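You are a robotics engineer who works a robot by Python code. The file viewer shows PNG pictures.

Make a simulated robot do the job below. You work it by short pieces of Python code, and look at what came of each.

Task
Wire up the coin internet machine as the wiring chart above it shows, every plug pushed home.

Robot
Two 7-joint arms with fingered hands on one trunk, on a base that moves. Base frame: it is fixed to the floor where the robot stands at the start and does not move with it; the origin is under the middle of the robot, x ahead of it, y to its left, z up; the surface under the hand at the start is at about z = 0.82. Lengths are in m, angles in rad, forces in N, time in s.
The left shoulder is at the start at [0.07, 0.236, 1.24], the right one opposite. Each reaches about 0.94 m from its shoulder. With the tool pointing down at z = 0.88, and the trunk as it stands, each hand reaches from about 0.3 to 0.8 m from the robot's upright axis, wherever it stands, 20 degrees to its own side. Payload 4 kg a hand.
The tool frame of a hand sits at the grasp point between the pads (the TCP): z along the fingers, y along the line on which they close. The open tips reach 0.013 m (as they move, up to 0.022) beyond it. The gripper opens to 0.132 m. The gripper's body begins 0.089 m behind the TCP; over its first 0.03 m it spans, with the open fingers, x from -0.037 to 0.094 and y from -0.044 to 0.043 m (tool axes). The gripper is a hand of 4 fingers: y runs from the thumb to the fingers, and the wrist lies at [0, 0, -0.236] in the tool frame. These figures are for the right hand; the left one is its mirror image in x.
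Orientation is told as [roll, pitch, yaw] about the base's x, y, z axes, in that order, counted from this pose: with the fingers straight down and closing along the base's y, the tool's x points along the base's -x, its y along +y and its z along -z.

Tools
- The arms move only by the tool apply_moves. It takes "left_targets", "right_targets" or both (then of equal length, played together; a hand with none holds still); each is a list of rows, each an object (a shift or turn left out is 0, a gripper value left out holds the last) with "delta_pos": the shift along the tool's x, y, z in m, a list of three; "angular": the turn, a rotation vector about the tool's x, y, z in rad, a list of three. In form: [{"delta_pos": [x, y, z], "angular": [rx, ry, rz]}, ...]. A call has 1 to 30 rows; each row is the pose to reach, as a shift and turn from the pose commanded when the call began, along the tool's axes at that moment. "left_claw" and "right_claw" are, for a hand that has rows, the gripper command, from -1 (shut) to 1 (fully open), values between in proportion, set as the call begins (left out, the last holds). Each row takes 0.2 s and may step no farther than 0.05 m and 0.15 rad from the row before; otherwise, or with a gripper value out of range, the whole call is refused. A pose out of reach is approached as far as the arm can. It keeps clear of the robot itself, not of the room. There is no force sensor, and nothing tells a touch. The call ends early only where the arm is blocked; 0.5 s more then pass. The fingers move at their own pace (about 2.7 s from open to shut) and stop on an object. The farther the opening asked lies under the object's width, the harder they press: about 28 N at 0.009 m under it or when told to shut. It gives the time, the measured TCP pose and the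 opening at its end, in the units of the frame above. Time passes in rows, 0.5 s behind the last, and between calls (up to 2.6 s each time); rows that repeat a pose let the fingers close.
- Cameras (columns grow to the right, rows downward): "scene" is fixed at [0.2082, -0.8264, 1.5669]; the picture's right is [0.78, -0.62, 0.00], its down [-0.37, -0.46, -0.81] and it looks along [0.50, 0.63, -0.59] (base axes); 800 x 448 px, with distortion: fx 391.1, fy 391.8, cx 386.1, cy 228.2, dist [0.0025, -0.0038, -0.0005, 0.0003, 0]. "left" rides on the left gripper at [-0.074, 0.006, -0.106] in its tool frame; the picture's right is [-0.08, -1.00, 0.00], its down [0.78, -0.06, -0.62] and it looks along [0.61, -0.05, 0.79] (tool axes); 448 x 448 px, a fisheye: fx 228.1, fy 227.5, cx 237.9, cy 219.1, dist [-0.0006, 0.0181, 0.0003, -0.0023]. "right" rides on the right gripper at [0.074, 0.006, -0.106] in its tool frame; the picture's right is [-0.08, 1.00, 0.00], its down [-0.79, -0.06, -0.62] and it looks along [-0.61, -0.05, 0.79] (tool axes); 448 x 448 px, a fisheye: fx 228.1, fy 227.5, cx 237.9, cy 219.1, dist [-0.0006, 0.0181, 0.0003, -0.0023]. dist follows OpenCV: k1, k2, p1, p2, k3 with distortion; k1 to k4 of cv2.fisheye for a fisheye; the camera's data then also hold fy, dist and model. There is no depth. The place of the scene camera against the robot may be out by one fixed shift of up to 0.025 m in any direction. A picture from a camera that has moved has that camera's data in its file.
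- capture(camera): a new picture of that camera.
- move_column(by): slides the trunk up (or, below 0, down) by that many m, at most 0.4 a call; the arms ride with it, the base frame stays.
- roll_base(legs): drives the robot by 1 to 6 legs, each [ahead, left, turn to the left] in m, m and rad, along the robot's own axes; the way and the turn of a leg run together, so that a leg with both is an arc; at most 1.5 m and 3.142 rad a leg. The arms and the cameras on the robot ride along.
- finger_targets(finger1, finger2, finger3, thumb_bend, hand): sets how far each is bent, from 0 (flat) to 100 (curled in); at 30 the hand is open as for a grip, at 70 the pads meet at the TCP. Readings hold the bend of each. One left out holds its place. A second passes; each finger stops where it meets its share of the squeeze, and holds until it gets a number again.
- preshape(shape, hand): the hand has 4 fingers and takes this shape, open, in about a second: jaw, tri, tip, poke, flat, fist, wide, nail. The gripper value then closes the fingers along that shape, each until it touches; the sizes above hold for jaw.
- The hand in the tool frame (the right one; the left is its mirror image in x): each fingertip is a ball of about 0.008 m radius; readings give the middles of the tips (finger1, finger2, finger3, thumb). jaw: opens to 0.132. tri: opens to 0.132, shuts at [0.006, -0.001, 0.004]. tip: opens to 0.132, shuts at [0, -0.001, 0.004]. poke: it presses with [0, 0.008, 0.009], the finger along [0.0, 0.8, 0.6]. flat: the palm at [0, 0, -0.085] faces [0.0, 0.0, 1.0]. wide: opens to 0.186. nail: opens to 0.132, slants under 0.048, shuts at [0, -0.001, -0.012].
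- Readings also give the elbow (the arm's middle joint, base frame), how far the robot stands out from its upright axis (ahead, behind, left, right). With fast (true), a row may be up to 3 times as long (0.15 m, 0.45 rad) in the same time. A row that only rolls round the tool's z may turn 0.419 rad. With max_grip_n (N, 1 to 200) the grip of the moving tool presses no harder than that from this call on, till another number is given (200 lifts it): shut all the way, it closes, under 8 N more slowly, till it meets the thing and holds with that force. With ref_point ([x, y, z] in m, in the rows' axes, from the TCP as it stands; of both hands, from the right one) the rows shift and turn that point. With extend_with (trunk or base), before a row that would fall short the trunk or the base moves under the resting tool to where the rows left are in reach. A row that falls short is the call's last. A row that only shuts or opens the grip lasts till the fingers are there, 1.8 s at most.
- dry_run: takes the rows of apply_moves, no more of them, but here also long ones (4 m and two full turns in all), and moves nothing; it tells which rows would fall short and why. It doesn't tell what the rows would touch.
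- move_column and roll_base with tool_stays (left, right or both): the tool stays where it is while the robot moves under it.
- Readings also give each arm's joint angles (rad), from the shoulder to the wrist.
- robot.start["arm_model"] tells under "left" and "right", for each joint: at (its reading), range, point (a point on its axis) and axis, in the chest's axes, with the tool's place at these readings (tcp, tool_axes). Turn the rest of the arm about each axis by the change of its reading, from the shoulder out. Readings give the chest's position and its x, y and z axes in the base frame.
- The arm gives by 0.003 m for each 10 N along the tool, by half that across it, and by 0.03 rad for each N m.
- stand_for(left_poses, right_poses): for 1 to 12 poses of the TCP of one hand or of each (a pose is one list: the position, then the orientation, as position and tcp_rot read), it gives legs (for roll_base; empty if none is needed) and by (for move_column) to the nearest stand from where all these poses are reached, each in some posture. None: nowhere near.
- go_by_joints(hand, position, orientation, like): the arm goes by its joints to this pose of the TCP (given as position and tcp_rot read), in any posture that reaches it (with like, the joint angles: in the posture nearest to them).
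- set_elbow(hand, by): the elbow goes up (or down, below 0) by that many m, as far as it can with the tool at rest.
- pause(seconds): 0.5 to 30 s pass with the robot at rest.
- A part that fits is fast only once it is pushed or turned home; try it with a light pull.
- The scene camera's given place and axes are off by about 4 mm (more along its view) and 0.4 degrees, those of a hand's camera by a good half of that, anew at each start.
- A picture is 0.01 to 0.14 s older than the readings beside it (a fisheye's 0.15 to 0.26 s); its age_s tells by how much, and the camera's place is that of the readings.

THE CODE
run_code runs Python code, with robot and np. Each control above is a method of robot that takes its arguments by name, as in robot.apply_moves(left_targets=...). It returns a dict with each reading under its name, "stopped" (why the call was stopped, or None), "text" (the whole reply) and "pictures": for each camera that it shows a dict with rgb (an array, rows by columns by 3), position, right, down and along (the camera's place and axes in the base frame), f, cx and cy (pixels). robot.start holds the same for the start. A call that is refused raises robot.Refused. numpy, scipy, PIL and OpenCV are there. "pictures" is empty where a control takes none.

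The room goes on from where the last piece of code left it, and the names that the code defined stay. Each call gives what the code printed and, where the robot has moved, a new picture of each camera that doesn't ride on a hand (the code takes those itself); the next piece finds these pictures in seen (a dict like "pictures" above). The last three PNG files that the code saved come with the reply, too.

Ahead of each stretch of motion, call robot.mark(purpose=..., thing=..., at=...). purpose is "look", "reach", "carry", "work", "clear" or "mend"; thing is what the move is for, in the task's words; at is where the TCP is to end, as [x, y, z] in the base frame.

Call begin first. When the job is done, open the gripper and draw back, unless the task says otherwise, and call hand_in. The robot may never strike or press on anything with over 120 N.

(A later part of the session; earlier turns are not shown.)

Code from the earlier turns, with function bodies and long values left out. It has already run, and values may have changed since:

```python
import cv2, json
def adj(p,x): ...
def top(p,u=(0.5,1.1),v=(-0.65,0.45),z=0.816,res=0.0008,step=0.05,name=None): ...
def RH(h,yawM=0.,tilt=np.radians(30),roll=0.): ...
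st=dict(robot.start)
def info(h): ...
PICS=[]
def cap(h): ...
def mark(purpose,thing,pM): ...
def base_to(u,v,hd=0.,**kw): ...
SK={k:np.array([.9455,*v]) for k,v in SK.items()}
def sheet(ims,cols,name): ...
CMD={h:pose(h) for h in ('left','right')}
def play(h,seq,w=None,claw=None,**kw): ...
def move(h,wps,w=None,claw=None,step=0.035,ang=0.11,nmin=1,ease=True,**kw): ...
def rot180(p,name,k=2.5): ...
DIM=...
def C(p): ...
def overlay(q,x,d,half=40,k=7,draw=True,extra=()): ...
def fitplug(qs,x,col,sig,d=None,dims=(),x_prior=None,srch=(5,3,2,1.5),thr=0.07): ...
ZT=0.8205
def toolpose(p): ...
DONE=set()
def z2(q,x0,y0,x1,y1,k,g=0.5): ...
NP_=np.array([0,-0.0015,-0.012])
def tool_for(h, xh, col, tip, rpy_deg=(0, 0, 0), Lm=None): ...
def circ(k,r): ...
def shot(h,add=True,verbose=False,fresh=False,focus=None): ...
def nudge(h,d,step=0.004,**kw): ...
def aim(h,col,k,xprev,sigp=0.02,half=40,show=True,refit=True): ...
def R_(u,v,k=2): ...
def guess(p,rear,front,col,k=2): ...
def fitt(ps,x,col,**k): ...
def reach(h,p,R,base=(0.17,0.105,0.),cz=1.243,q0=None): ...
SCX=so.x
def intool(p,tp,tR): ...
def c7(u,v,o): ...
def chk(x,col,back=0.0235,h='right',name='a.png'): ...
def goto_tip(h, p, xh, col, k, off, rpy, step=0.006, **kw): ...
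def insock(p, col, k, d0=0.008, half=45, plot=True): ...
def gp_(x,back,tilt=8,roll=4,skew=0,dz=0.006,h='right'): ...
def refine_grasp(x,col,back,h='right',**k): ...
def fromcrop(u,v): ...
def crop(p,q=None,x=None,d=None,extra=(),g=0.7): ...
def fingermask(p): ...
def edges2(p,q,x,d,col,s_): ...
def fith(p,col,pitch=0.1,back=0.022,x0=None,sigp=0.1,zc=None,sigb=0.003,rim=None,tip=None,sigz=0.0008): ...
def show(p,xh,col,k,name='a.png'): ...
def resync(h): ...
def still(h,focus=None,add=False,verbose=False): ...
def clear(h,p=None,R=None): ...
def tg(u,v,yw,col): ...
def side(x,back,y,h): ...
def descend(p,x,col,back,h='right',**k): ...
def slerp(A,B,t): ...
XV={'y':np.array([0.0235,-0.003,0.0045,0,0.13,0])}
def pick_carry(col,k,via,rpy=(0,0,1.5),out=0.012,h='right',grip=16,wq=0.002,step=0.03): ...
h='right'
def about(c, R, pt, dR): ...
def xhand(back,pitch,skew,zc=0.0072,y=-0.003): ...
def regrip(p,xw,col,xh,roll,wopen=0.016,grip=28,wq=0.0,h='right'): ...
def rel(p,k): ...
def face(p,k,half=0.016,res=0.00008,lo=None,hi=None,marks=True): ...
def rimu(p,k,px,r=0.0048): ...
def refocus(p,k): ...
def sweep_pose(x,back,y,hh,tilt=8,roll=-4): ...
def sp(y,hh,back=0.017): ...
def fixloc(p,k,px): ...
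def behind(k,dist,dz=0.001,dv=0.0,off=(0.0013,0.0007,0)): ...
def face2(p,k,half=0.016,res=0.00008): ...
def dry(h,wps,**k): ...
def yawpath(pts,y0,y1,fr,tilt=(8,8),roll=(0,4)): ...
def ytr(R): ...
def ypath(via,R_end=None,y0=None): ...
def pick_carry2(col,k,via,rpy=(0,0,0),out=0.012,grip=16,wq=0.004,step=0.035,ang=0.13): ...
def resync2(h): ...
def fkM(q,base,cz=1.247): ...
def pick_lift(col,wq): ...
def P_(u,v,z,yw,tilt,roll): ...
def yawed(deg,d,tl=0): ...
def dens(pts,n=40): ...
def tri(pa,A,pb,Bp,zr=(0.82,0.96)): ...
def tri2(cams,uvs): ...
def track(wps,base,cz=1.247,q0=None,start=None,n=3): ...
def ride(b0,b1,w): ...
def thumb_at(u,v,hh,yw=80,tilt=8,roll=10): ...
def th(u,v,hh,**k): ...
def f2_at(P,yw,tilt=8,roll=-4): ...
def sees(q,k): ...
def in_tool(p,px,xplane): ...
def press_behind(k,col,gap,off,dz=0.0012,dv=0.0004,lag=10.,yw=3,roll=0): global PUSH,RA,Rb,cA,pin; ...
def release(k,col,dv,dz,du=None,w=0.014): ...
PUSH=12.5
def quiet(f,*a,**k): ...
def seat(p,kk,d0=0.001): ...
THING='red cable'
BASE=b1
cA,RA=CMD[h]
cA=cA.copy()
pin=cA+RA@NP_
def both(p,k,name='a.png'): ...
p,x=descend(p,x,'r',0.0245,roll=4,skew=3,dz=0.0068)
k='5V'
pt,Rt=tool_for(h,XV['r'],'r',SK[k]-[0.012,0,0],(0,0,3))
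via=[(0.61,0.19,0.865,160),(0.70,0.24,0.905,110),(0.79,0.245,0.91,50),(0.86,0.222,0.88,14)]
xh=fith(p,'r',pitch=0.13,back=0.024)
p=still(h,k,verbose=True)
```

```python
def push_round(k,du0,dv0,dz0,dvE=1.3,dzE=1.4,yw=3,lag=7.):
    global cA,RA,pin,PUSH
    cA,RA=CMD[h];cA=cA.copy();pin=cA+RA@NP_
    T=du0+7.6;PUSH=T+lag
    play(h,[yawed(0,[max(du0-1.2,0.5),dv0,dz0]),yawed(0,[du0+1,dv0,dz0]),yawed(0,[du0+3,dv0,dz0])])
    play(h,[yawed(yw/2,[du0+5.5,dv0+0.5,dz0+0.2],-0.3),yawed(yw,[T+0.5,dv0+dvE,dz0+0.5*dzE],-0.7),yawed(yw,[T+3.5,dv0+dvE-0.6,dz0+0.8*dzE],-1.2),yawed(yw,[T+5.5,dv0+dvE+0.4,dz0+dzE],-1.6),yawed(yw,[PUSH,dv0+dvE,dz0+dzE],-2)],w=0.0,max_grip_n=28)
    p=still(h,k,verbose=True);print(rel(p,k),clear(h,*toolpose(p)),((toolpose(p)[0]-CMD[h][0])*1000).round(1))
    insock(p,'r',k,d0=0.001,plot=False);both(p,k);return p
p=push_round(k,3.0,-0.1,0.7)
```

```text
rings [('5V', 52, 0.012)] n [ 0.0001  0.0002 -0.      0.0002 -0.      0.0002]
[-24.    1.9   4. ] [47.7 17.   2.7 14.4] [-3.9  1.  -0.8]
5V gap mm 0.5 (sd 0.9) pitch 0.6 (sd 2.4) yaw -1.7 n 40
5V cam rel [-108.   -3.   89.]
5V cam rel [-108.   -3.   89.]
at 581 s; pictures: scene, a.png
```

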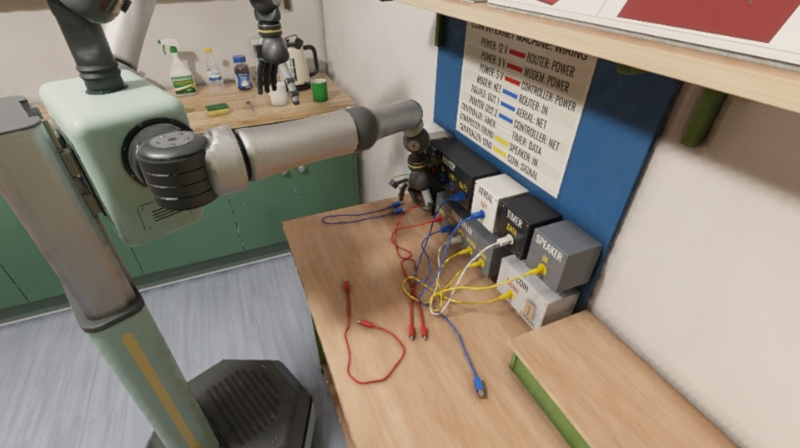

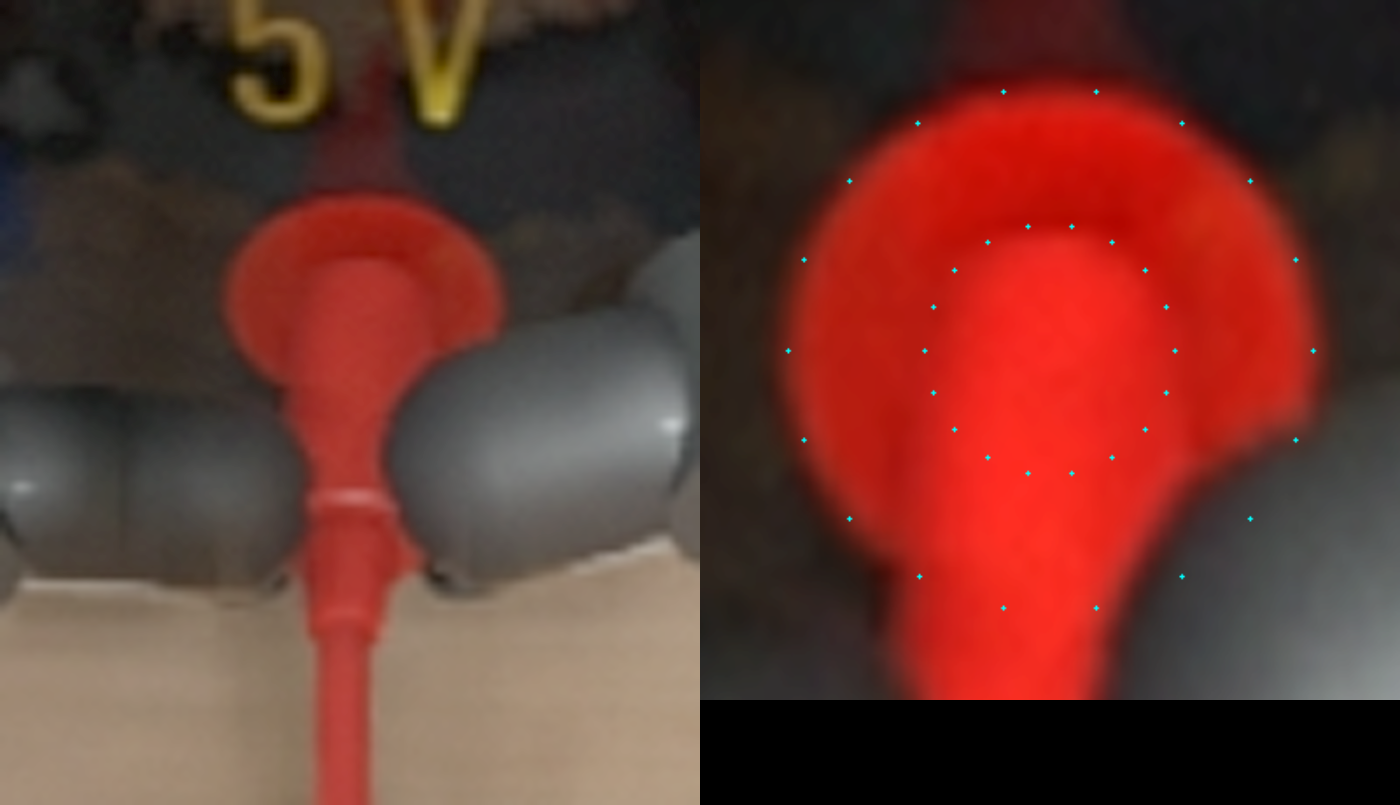

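```python
def release_round(k,du,dv,dz,yw=3,w=0.0145):
    a=(CMD[h][0]+CMD[h][1]@NP_-pin)*1000;b=np.array([du,dv,dz])
    play(h,[yawed(yw,(a+b)/2,-1),yawed(yw,b,-0.2)]);play(h,[CMD[h]],w=w)
    p=still(h,k,verbose=True);print(rel(p,k),((toolpose(p)[0]-CMD[h][0])*1000).round(1));insock(p,'r',k,d0=0.001,plot=False);both(p,k);return p
play(h,[yawed(3,[PUSH+2,0.2,2.0],-2.2)])
p=release_round(k,PUSH-4.5,0.9,0.8)
ps=cap('scene');top(adj(ps,SCX),u=(0.48,0.98),v=(-0.45,0.42),name='t.png');rot180(p,'b.png',2)
```

```text
rings [('5V', 53, 0.0121)] n [ 0.0005  0.0004  0.0004  0.0002 -0.0008  0.0005]
[-22.9   2.2   4.1] [1.4 1.6 0.5]
5V gap mm 1.3 (sd 0.7) pitch 0.6 (sd 1.9) yaw 0.5 n 72
5V cam rel [-108.   -3.   88.]
5V cam rel [-108.   -3.   88.]
at 584 s; pictures: scene, a.png, t.png, b.png
```

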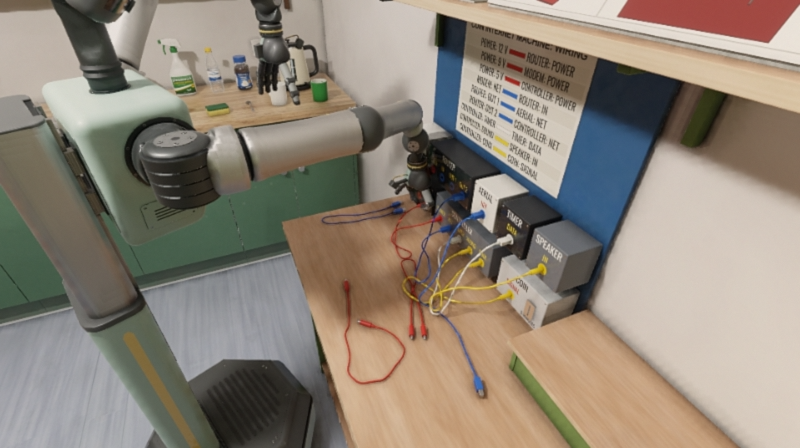

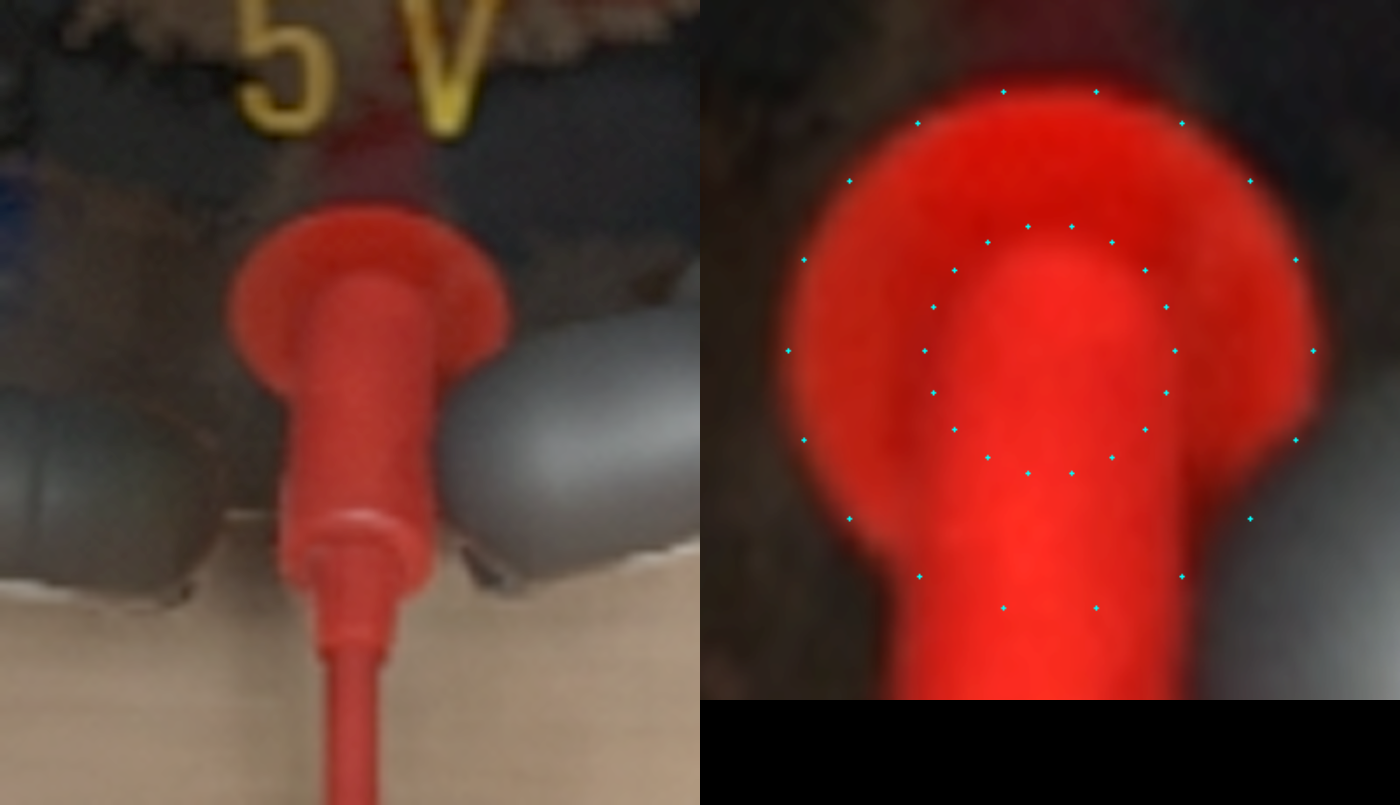

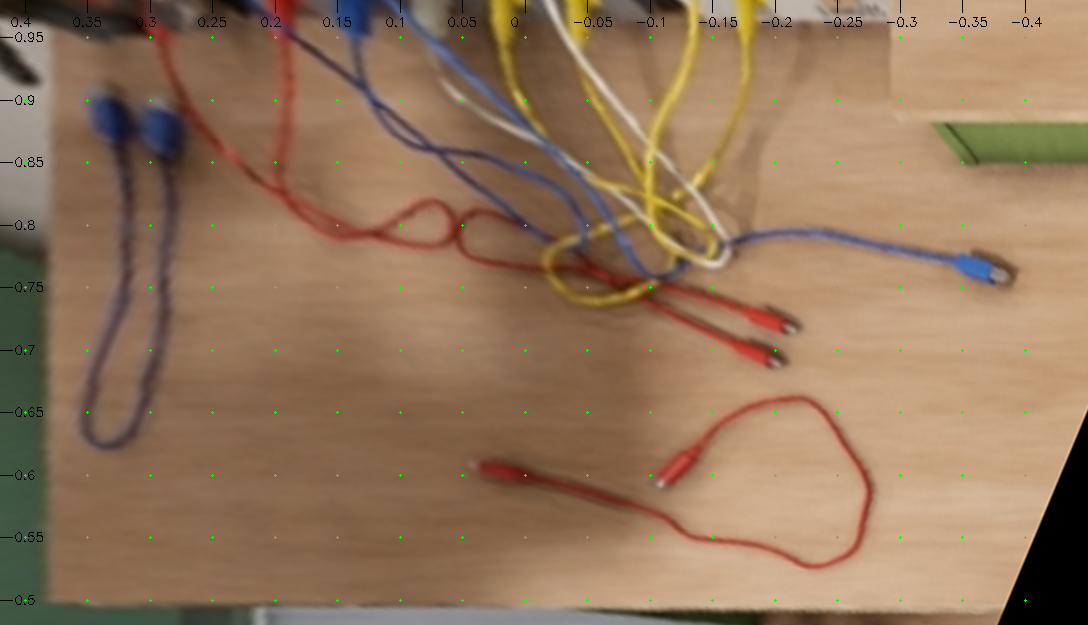

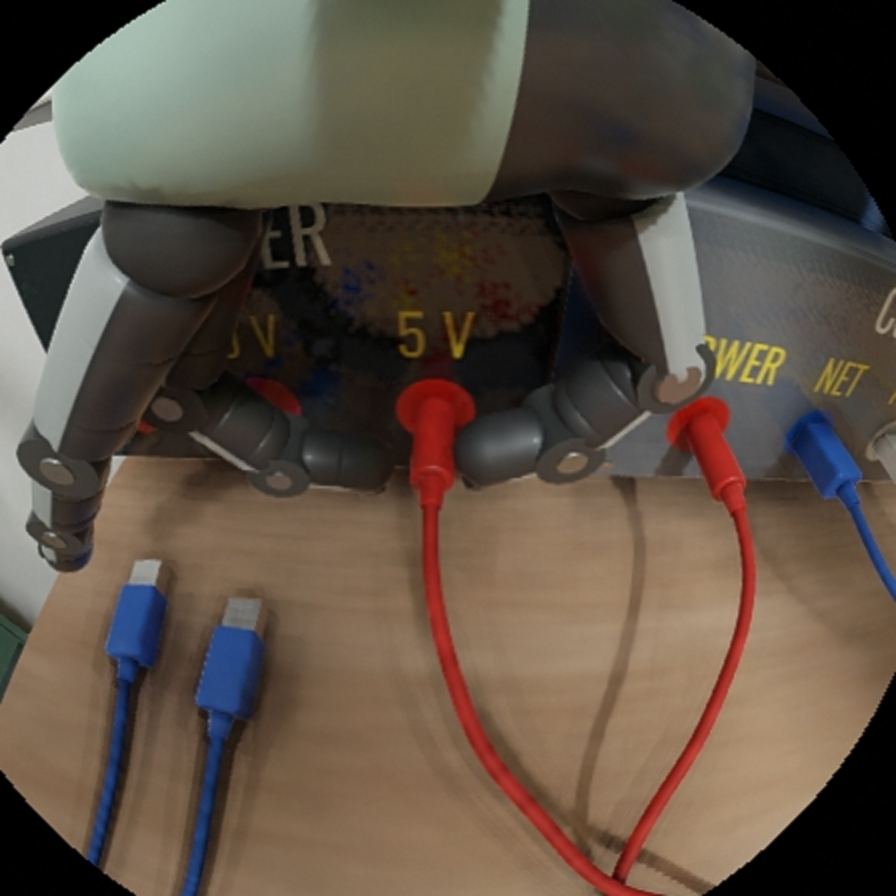

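```python
DONE.add('5V')
c0=CMD[h][0].copy();b1=(0.173,0.04,0.15)
w1=P_(0.77,0.13,1.05,14,9,12);s=ride(BASE,b1,w1);print(s[0],ytr(s[1]))
mark('clear',THING,w1[0])
move(h,[(c0+[-0.012,-0.0015,0.004],None)],step=0.012,ease=False)
move(h,[P_(0.865,0.21,0.91,8,9,3),P_(0.80,0.18,1.0,10,9,8),w1],step=0.04)
k='timer';THING='white cable'
mark('reach',THING,SK[k]-[0.04,0,0.01])
base_to(*b1);BASE=b1;resync2(h);info(h)
Rb=RH('right',np.radians(3),np.radians(9),np.radians(14))
wps=[P_(0.82,-0.16,1.05,3,9,14),behind(k,0.05,0.024,0.0),behind(k,0.0385,0.001,0.0003)]
dry(h,wps)
move(h,wps[:2],step=0.03,w=0.012);move(h,wps[2:],step=0.009)
p=still(h,k);p=refocus(p,k);print(rel(p,k),((toolpose(p)[0]-CMD[h][0])*1000).round(1));xw=insock(p,'w',k,d0=0.0015);both(p,k,'b.png');rot180(p,'c.png',2)
```

```text
[ 0.7473 -0.1089  1.05  ] [ 1.3949  9.     12.    ]
base M [0.173 0.038 0.   ] 0.1531849872731944
right t 588.9 M [ 0.7478 -0.1125  1.0521] rpy [ 0.213  -0.152  -0.0138] w 0.0152 bend [2.0, 71.0, 2.0, 55.0] q [ 2.09  0.91 -1.91  1.92 -1.27  0.26  1.19] elb [ 0.5248 -0.4047  1.3522]
7 every row is in reach
right fingertips at the last pose, as now bent (base frame): [[0.821, -0.309, 1.03], [0.824, -0.397, 1.012], [0.865, -0.321, 1.035], [0.817, -0.428, 1.006]]
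rings [('timer', 50, 0.0122)] n [ 0.0003 -0.0002  0.0007 -0.0002 -0.0009 -0.0002]
[-38.8  -1.3   1.8] [ 0.9 -0.8  0.8]
timer gap mm 1.1 (sd 0.5) pitch -2.3 (sd 0.7) yaw 0.5 n 119
timer cam rel [-126.  -19.   83.]
at 593 s; pictures: scene, a.png, b.png, c.png
```

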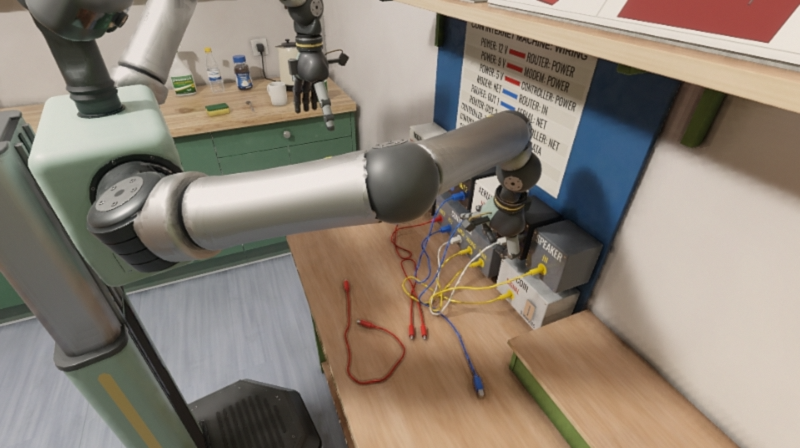

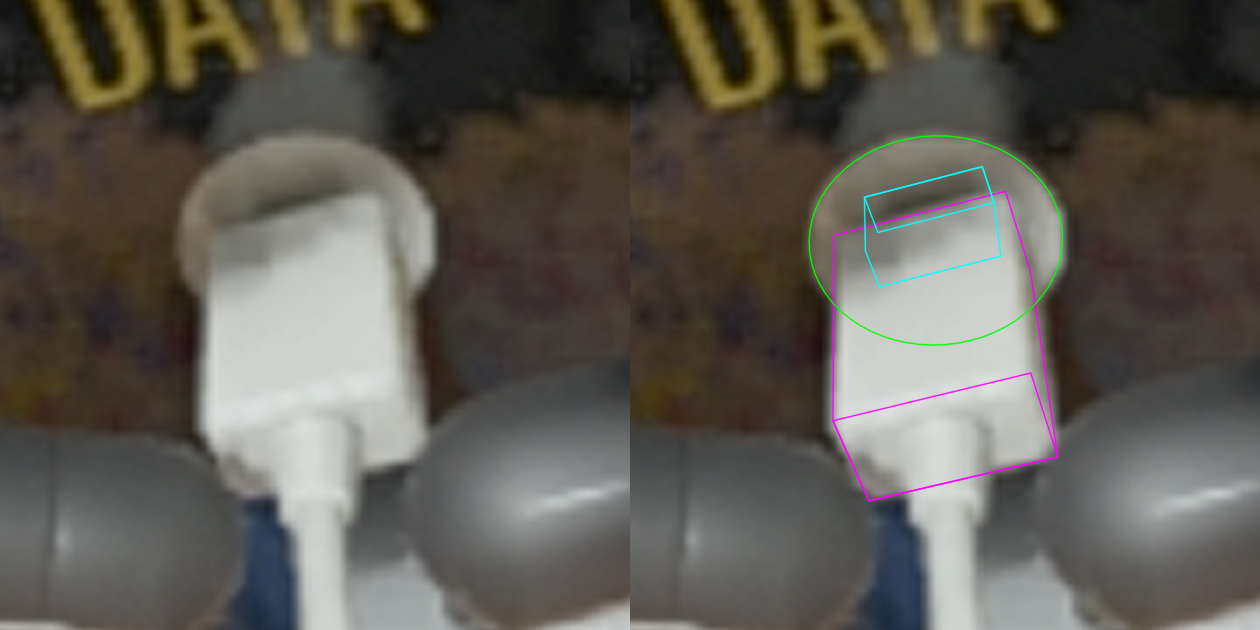

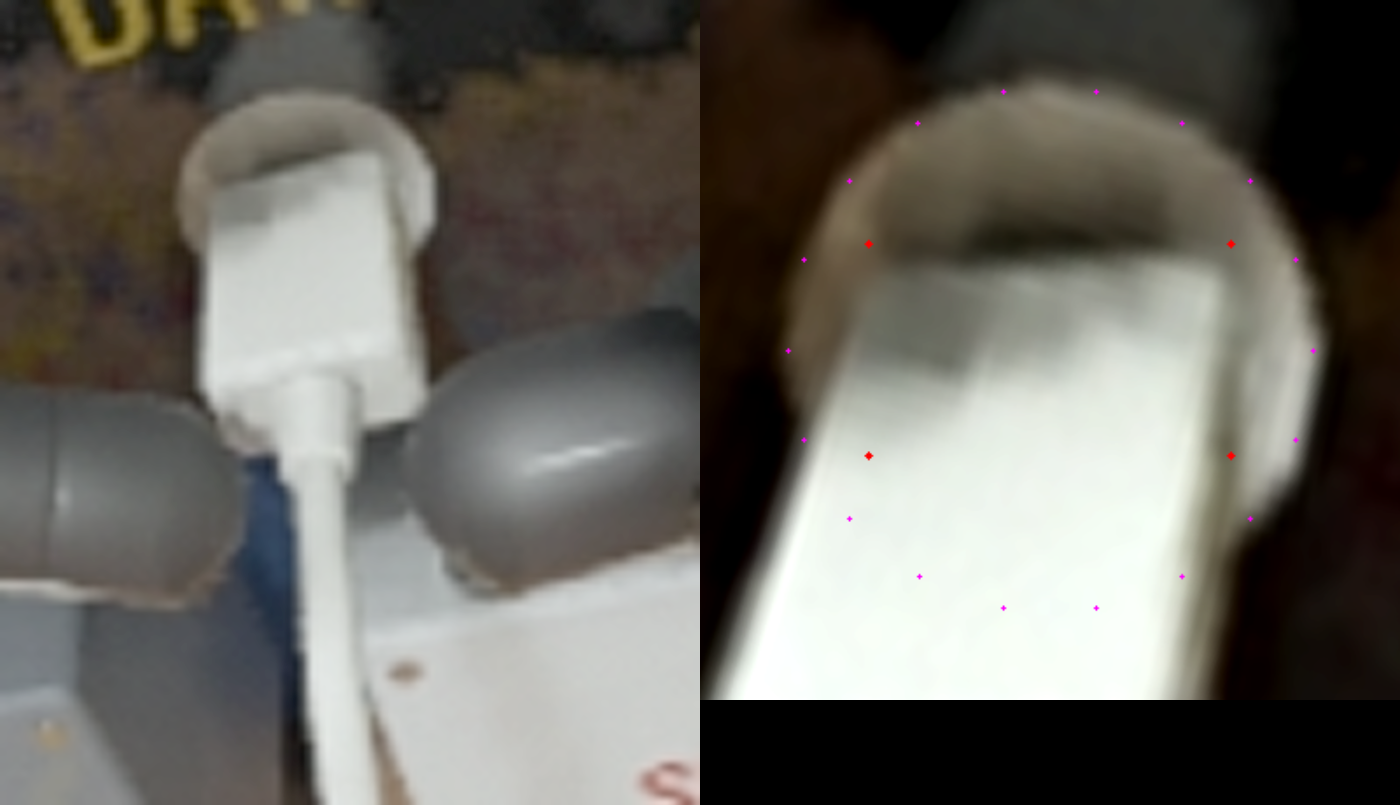

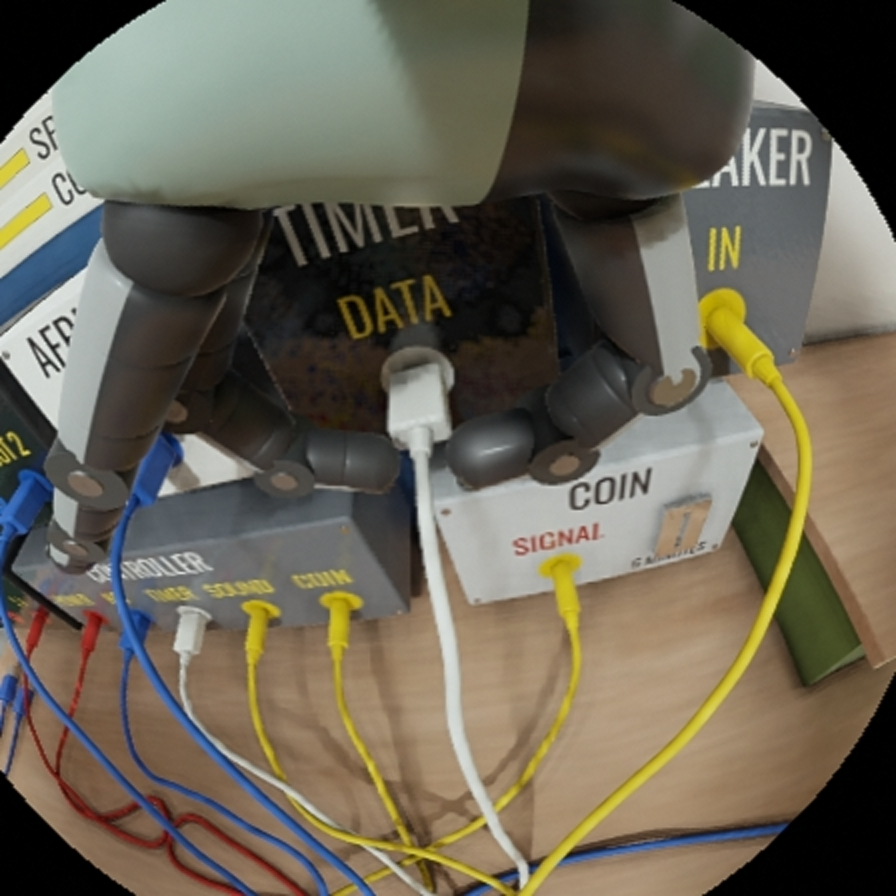

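```python
cA,RA=CMD[h];cA=cA.copy();pin=cA+RA@NP_;PUSH=15.
mark('work',THING,SK[k]-[0.03,0,0.012])
play(h,[yawed(0,[1,1.2,-1.8])],w=0.003,max_grip_n=28)
play(h,[yawed(0,[5,1.2,-1.8]),yawed(0,[9,1.2,-1.5],-0.7),yawed(0,[12.5,0.6,-1.2],-1.4),yawed(0,[PUSH,0.8,-1.0],-2)])
p=still(h,k);p=refocus(p,k);print(rel(p,k),((toolpose(p)[0]-CMD[h][0])*1000).round(1),st[h+'_grip_width']);xw=insock(p,'w',k,d0=0.001,plot=False);both(p,k,'b.png')
```

```text
rings [('timer', 50, 0.0121)] n [ 0.0004 -0.0001  0.0008 -0.0002 -0.0011 -0.0001]
[-33.   -0.4   0.1] [-8.2 -0.8  0.1] 0.0044
timer gap mm 0.5 (sd 0.4) pitch -10.0 (sd 1.5) yaw 0.9 n 89
timer cam rel [-118.  -18.   84.]
at 595 s; pictures: scene, b.png
```

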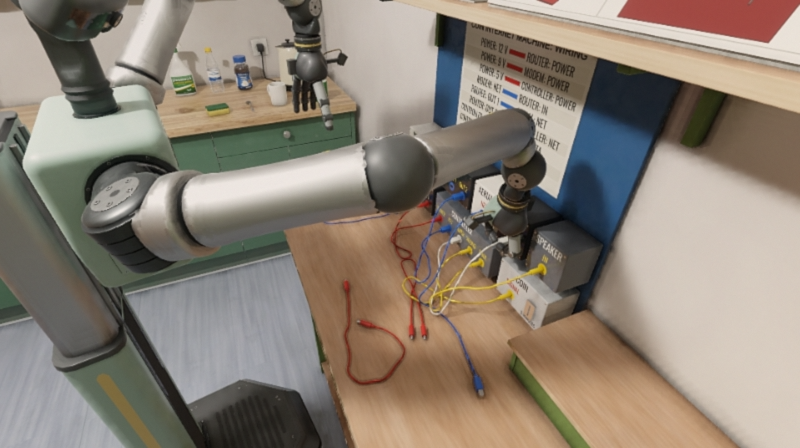

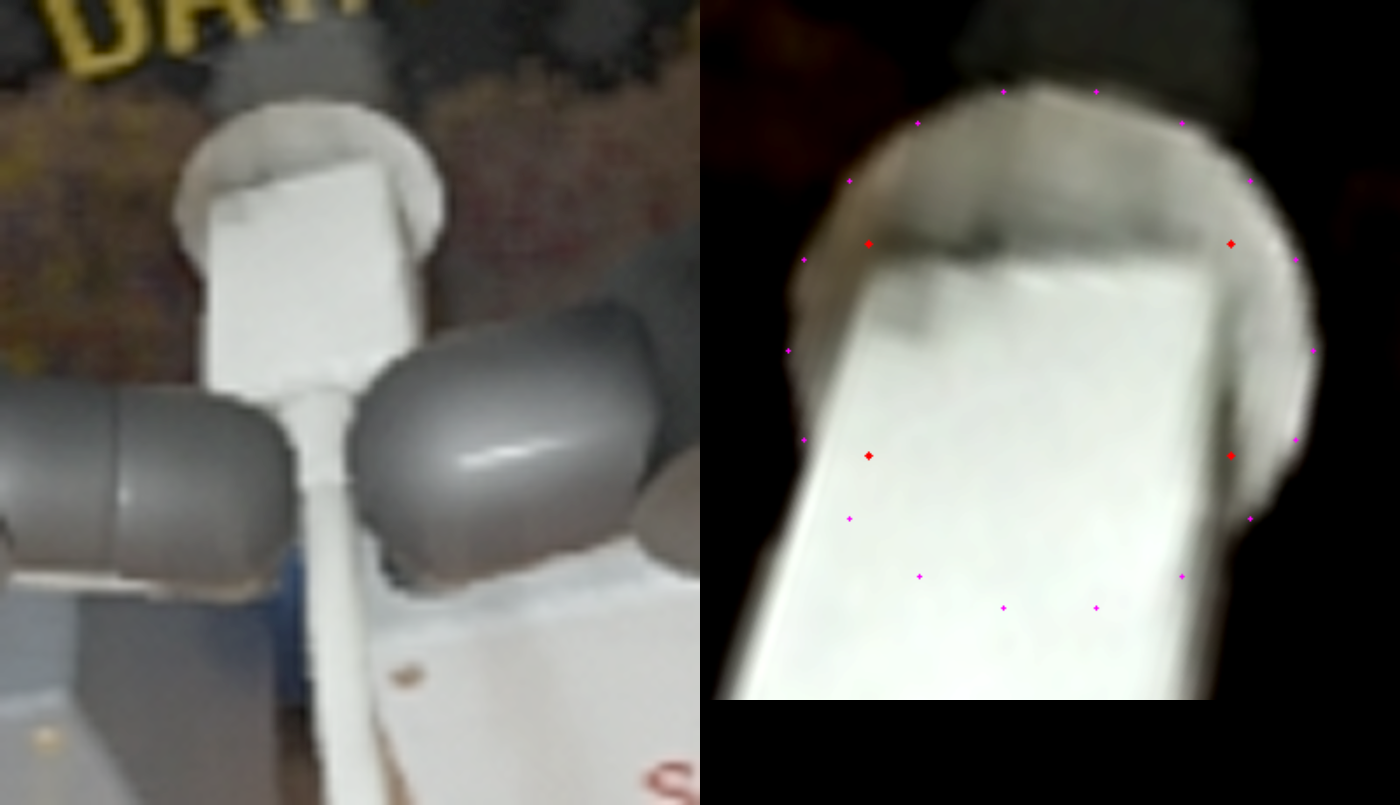

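```python
play(h,[yawed(0,[10.5,1.0,-1.3],-1),yawed(0,[6,1.2,-1.6],0)]);play(h,[CMD[h]],w=0.013)
p=still(h,k);p=refocus(p,k);insock(p,'w',k,d0=0.001,plot=False);both(p,k,'b.png')
THING='blue cable';c0=CMD[h][0].copy()
tw=f2_at([0.797,-0.305,ZT+0.04],-88)
mark('reach',THING,tw[0])
wps=[(c0+[-0.012,0,0.022],None),P_(0.80,-0.19,1.04,-15,9,9),P_(0.715,-0.26,0.98,-60,8,5),P_(0.715,-0.30,0.90,-85,8,-1),tw]
dry(h,wps)
move(h,wps[:1],step=0.015,ease=False);move(h,wps[1:],step=0.035,ang=0.14,w=0.085);info(h)
p=still(h);rot180(p,'a.png',2);top(C(p),u=(0.62,0.94),v=(-0.47,-0.15),z=0.826,res=0.0004,step=0.02,name='c.png')
```

```text
rings [('timer', 49, 0.0122)] n [-0.     -0.0007  0.0001 -0.0004 -0.0001 -0.0006]
timer gap mm 0.9 (sd 0.5) pitch -1.4 (sd 0.8) yaw 0.9 n 119
timer cam rel [-121.  -16.   81.]
20 every row is in reach
right fingertips at the last pose, as now bent (base frame): [[0.743, -0.497, 0.87], [0.652, -0.499, 0.878], [0.733, -0.541, 0.877], [0.622, -0.491, 0.882]]
right t 602.6 M [ 0.7461 -0.3082  0.8683] rpy [-0.073  -0.136  -1.5248] w 0.0847 bend [1.0, 45.0, 0.0, 44.0] q [ 1.85  0.9  -2.23  1.58 -1.28  0.11  2.32] elb [ 0.5455 -0.4034  1.2928]
at 603 s; pictures: scene, b.png, a.png, c.png
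```

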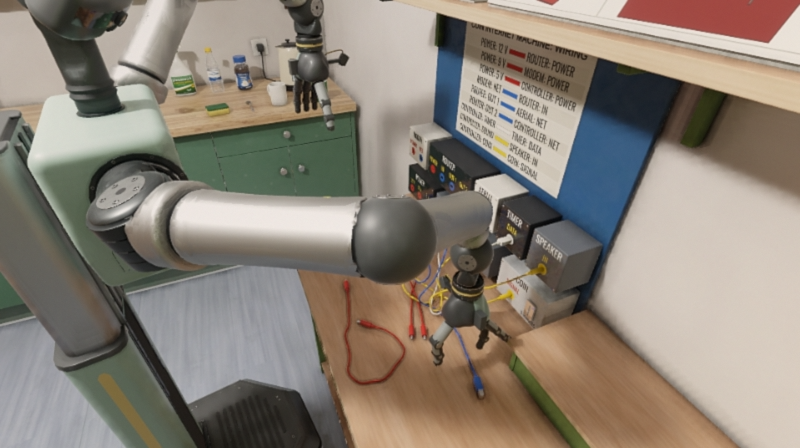

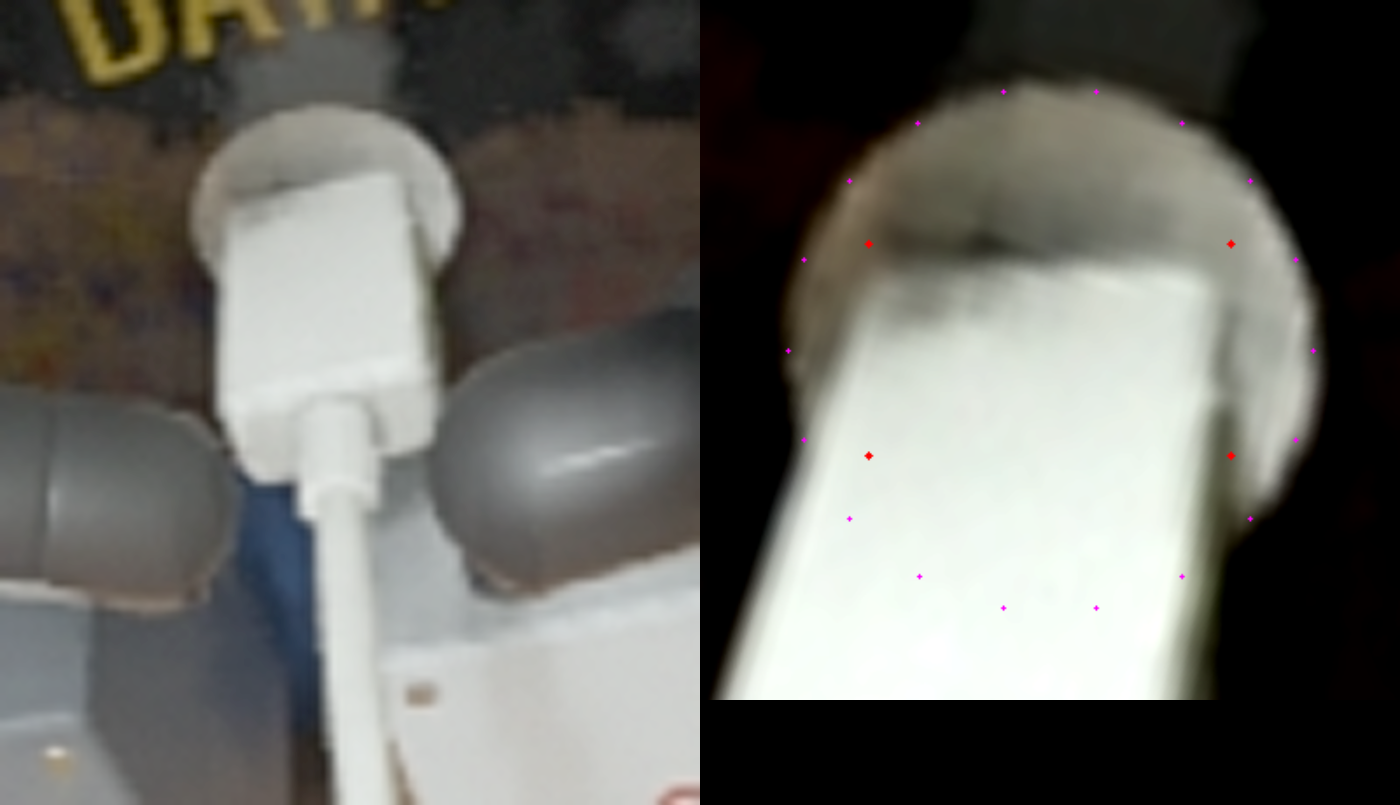

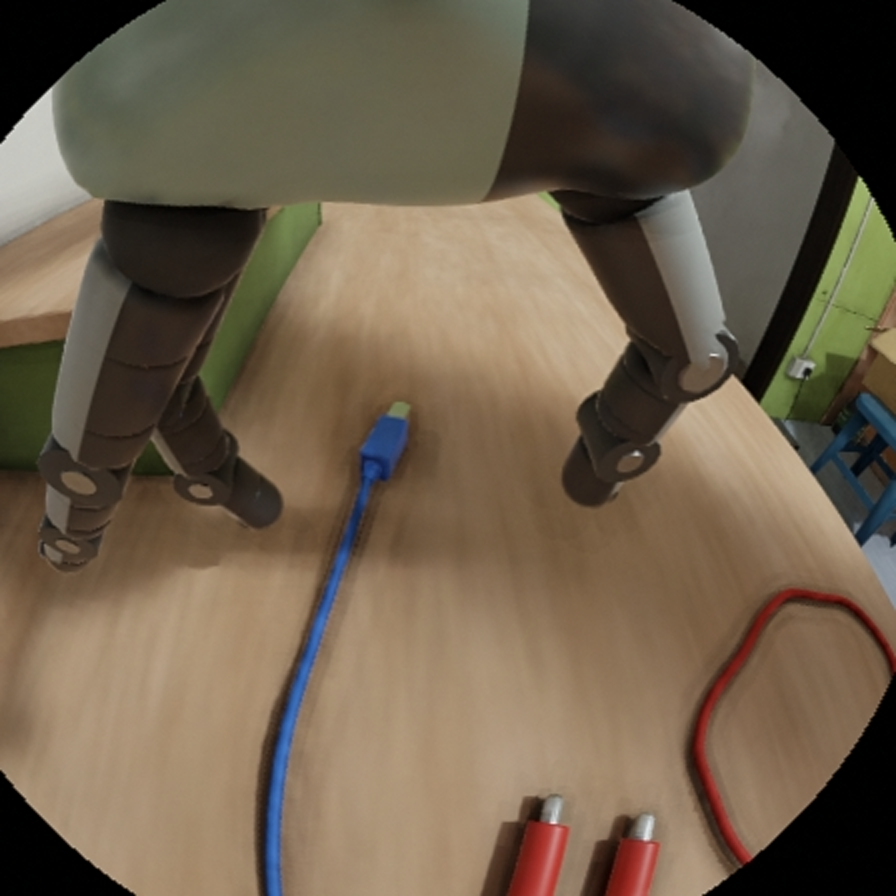

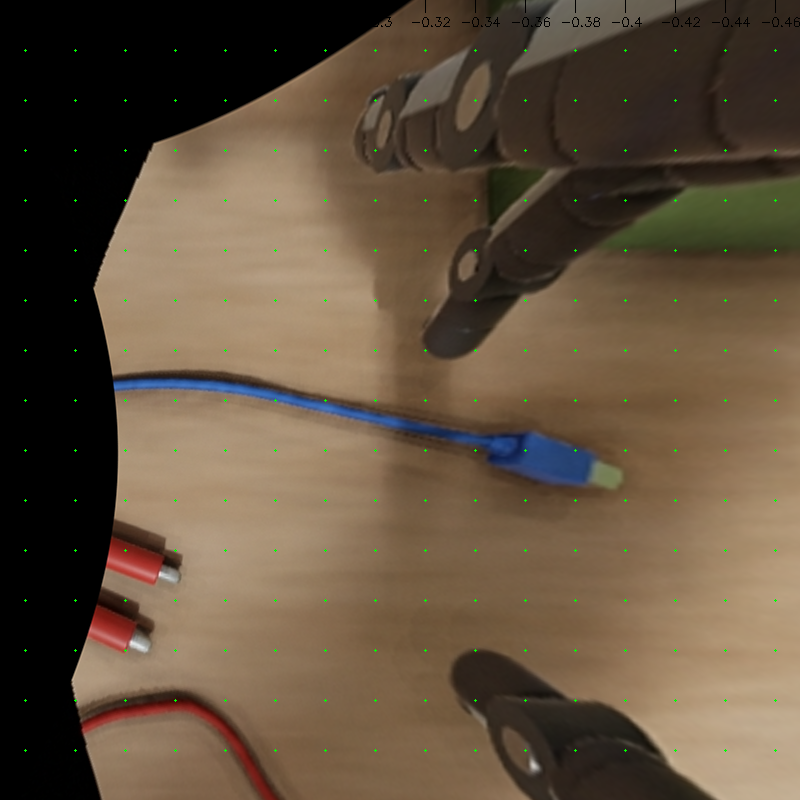

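```python
xg=guess(p,(374,468),(393,422),'b');ims=[overlay(C(p),xg,DIM['b'],half=28,k=9,draw=False)];F=[]
for r0 in (0,90):
    x0=xg.copy();x0[3]=np.radians(r0);x0[2]=ZT+(0.006 if r0==0 else 0.0071)
    x=fitplug([C(p)],x0,'b',[.004,.004,.0004,0.15,.02,.2])[0];print(r0,x[:3],np.degrees(x[3:]));F.append(x)
    ims.append(overlay(C(p),x,DIM['b'],half=28,k=9))
sheet(ims,3,'a.png')
# the same plug while it was being raked
ims=[]
for q in PICS[192:204]:
    if abs(q['tcp'][2]-0.823)<0.003 or abs(q['tcp'][2]-0.964)<0.003: print(q['id'],q['tcp']);ims.append(z2(q,50,205,150,305,5,0.7) if q['tcp'][2]<0.9 else z2(q,195,205,295,305,5,0.7))
sheet(ims,len(ims),'b.png')
```

```text
fit [ 0.7526 -0.3778  0.8265  0.1369 -0.021  -1.8812] sd [0.0002 0.0005 0.0004 0.02   0.0179 0.0121] n [93] {}
0 [ 0.7526 -0.3778  0.8265] [   7.8432   -1.2023 -107.7869]
fit [ 0.7524 -0.3764  0.8273  1.5699  0.009  -1.8967] sd [0.0002 0.0005 0.0004 0.0175 0.017  0.0101] n [92] {}
90 [ 0.7524 -0.3764  0.8273] [  89.9508    0.517  -108.6727]
197 [ 0.7134 -0.2875  0.8229]
198 [ 0.6338 -0.4191  0.8228]
200 [ 0.7013 -0.3215  0.964 ]
at 603 s; pictures: a.png, b.png
```

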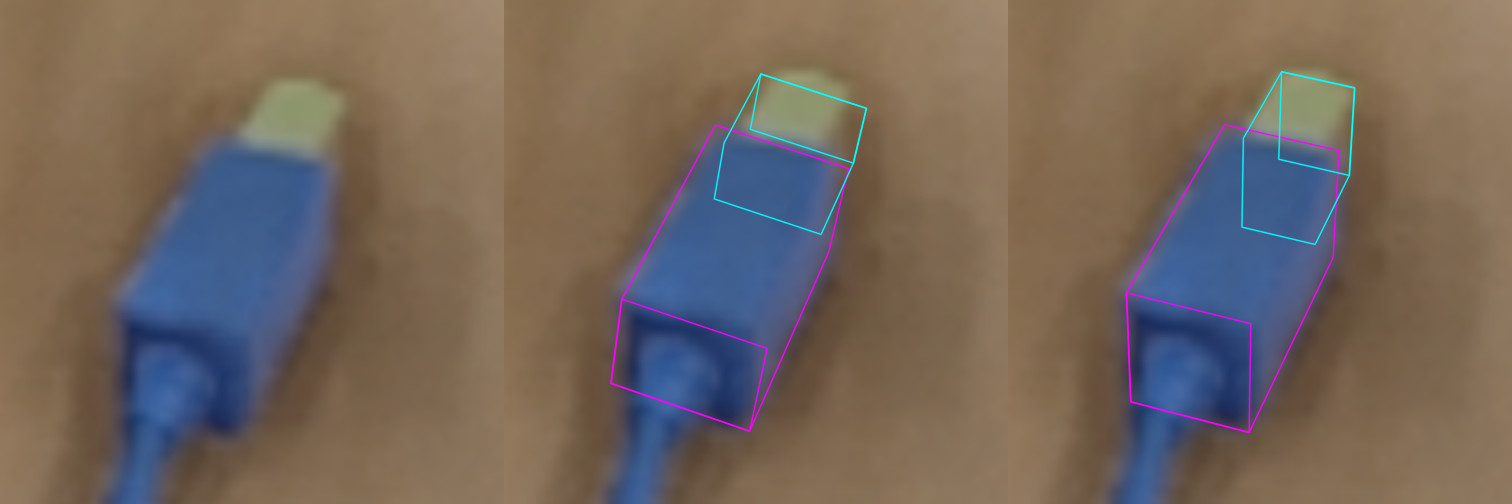

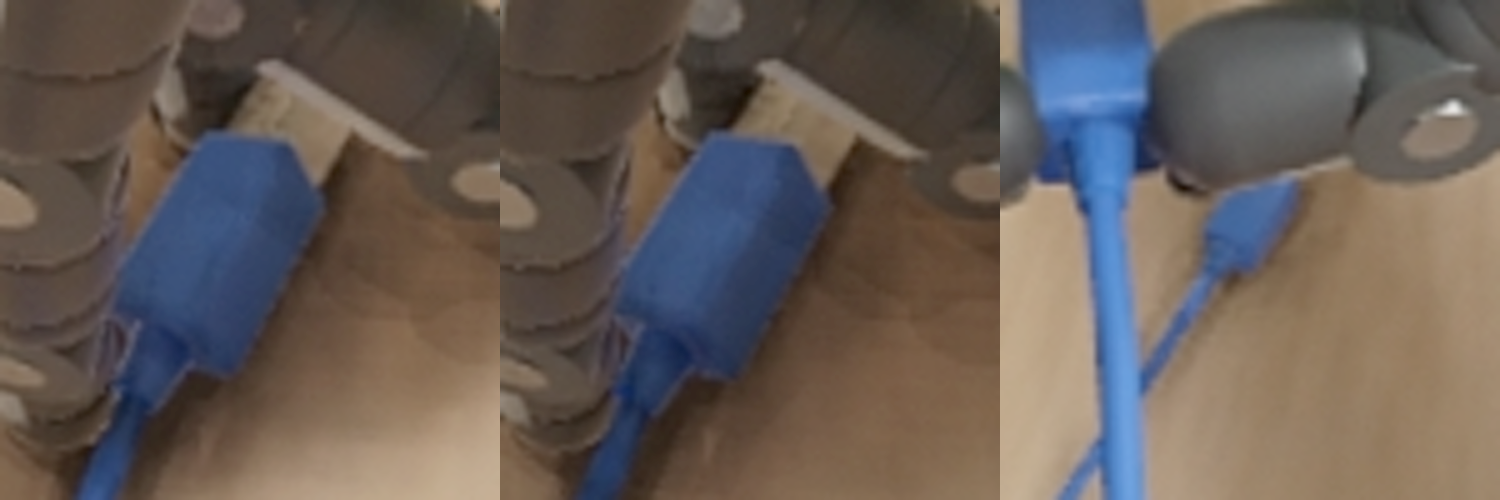

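```python
ims=[]
for i,(rp,fp) in ((197,((165,552),(205,478))),(198,((165,552),(205,478)))):
    q=PICS[i];xg=guess(q,rp,fp,'b')
    for r0 in (-45,0,45,90):
        x0=xg.copy();x0[3]=np.radians(r0);x0[2]=ZT+0.007
        x=fitplug([C(q)],x0,'b',[.004,.004,.0012,0.3,.03,.2])[0];print(i,r0,x[:3],np.degrees(x[3:]))
        ims.append(cv2.resize(overlay(C(q),x,DIM['b'],half=38,k=7),(380,380)))
sheet(ims,4,'a.png')
```

```text
fit [ 0.7822 -0.3008  0.8258 -0.8846  0.0019 -1.8264] sd [0.0006 0.0006 0.0007 0.0268 0.0252 0.0282] n [65] {}
197 -45 [ 0.7822 -0.3008  0.8258] [ -50.6834    0.106  -104.6441]
fit [ 0.7802 -0.2992  0.825  -0.0465 -0.0282 -1.8671] sd [0.0003 0.0004 0.0004 0.0298 0.0178 0.0168] n [128] {}
197 0 [ 0.7802 -0.2992  0.825 ] [  -2.6631   -1.6136 -106.9786]
fit [ 0.78   -0.2988  0.8266  0.6319  0.017  -1.808 ] sd [0.0005 0.0006 0.0006 0.0341 0.0268 0.0295] n [74] {}
197 45 [ 0.78   -0.2988  0.8266] [  36.2066    0.9738 -103.593 ]
fit [ 0.779  -0.2979  0.8261  1.704  -0.0395 -1.8822] sd [0.0004 0.0005 0.0005 0.0269 0.0209 0.0207] n [130] {}
197 90 [ 0.779  -0.2979  0.8261] [  97.6297   -2.2656 -107.8449]
fit [ 0.6973 -0.4455  0.8259 -0.8968 -0.0058 -2.086 ] sd [0.0005 0.0008 0.0007 0.0324 0.025  0.0289] n [66] {}
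198 -45 [ 0.6973 -0.4455  0.8259] [ -51.3857   -0.3307 -119.5182]
fit [ 0.6959 -0.4438  0.8252 -0.115  -0.04   -2.1241] sd [0.0002 0.0004 0.0004 0.0279 0.0179 0.017 ] n [131] {}
198 0 [ 0.6959 -0.4438  0.8252] [  -6.5893   -2.2914 -121.7017]
fit [ 0.6963 -0.4442  0.8262  0.6625  0.0163 -2.05  ] sd [0.0004 0.0007 0.0006 0.0375 0.0254 0.0282] n [73] {}
198 45 [ 0.6963 -0.4442  0.8262] [  37.9564    0.9339 -117.4576]
fit [ 0.6952 -0.4428  0.8259  1.7148 -0.0529 -2.1367] sd [0.0003 0.0006 0.0005 0.0265 0.0207 0.0208] n [130] {}
198 90 [ 0.6952 -0.4428  0.8259] [  98.2523   -3.0332 -122.4236]
at 603 s; pictures: a.png
```

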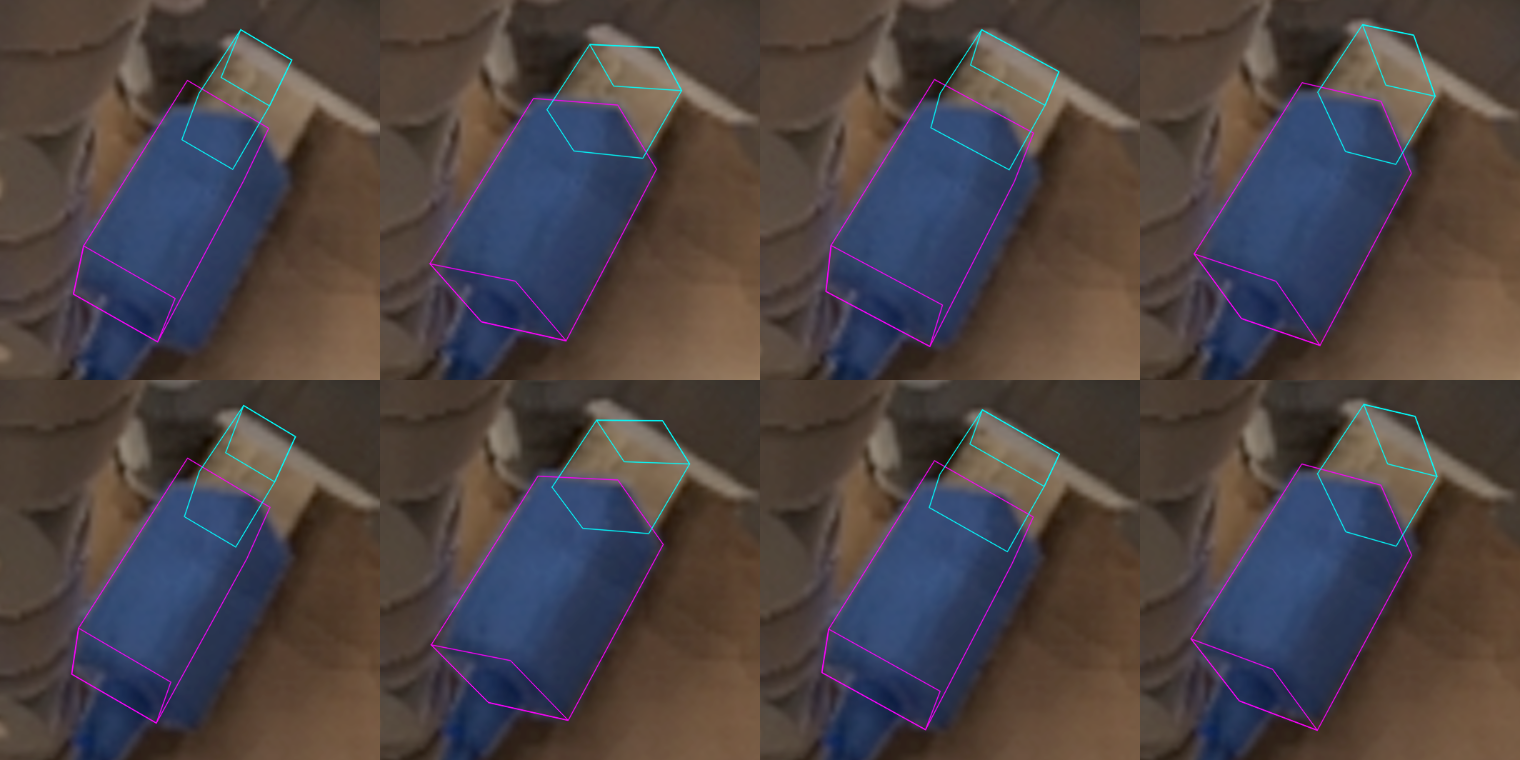

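```python
wps=[f2_at([0.790,-0.306,ZT+0.0125],-88),f2_at([0.782,-0.307,ZT+0.009],-88),f2_at([0.75,-0.314,ZT+0.009],-90),f2_at([0.712,-0.322,ZT+0.009],-92)]
mark('work',THING,wps[-1][0])
move(h,wps,step=0.016);info(h)
p=still(h);rot180(p,'a.png',2);top(C(p),u=(0.58,0.90),v=(-0.47,-0.15),z=0.826,res=0.0004,step=0.02,name='c.png')
```

```text
right t 605.5 M [ 0.6644 -0.32    0.8381] rpy [-0.067  -0.141  -1.5958] w 0.0857 bend [1.0, 45.0, 0.0, 44.0] q [ 1.86  1.09 -2.26  1.87 -1.26 -0.04  2.48] elb [ 0.5014 -0.4506  1.2754]
at 606 s; pictures: scene, a.png, c.png
```

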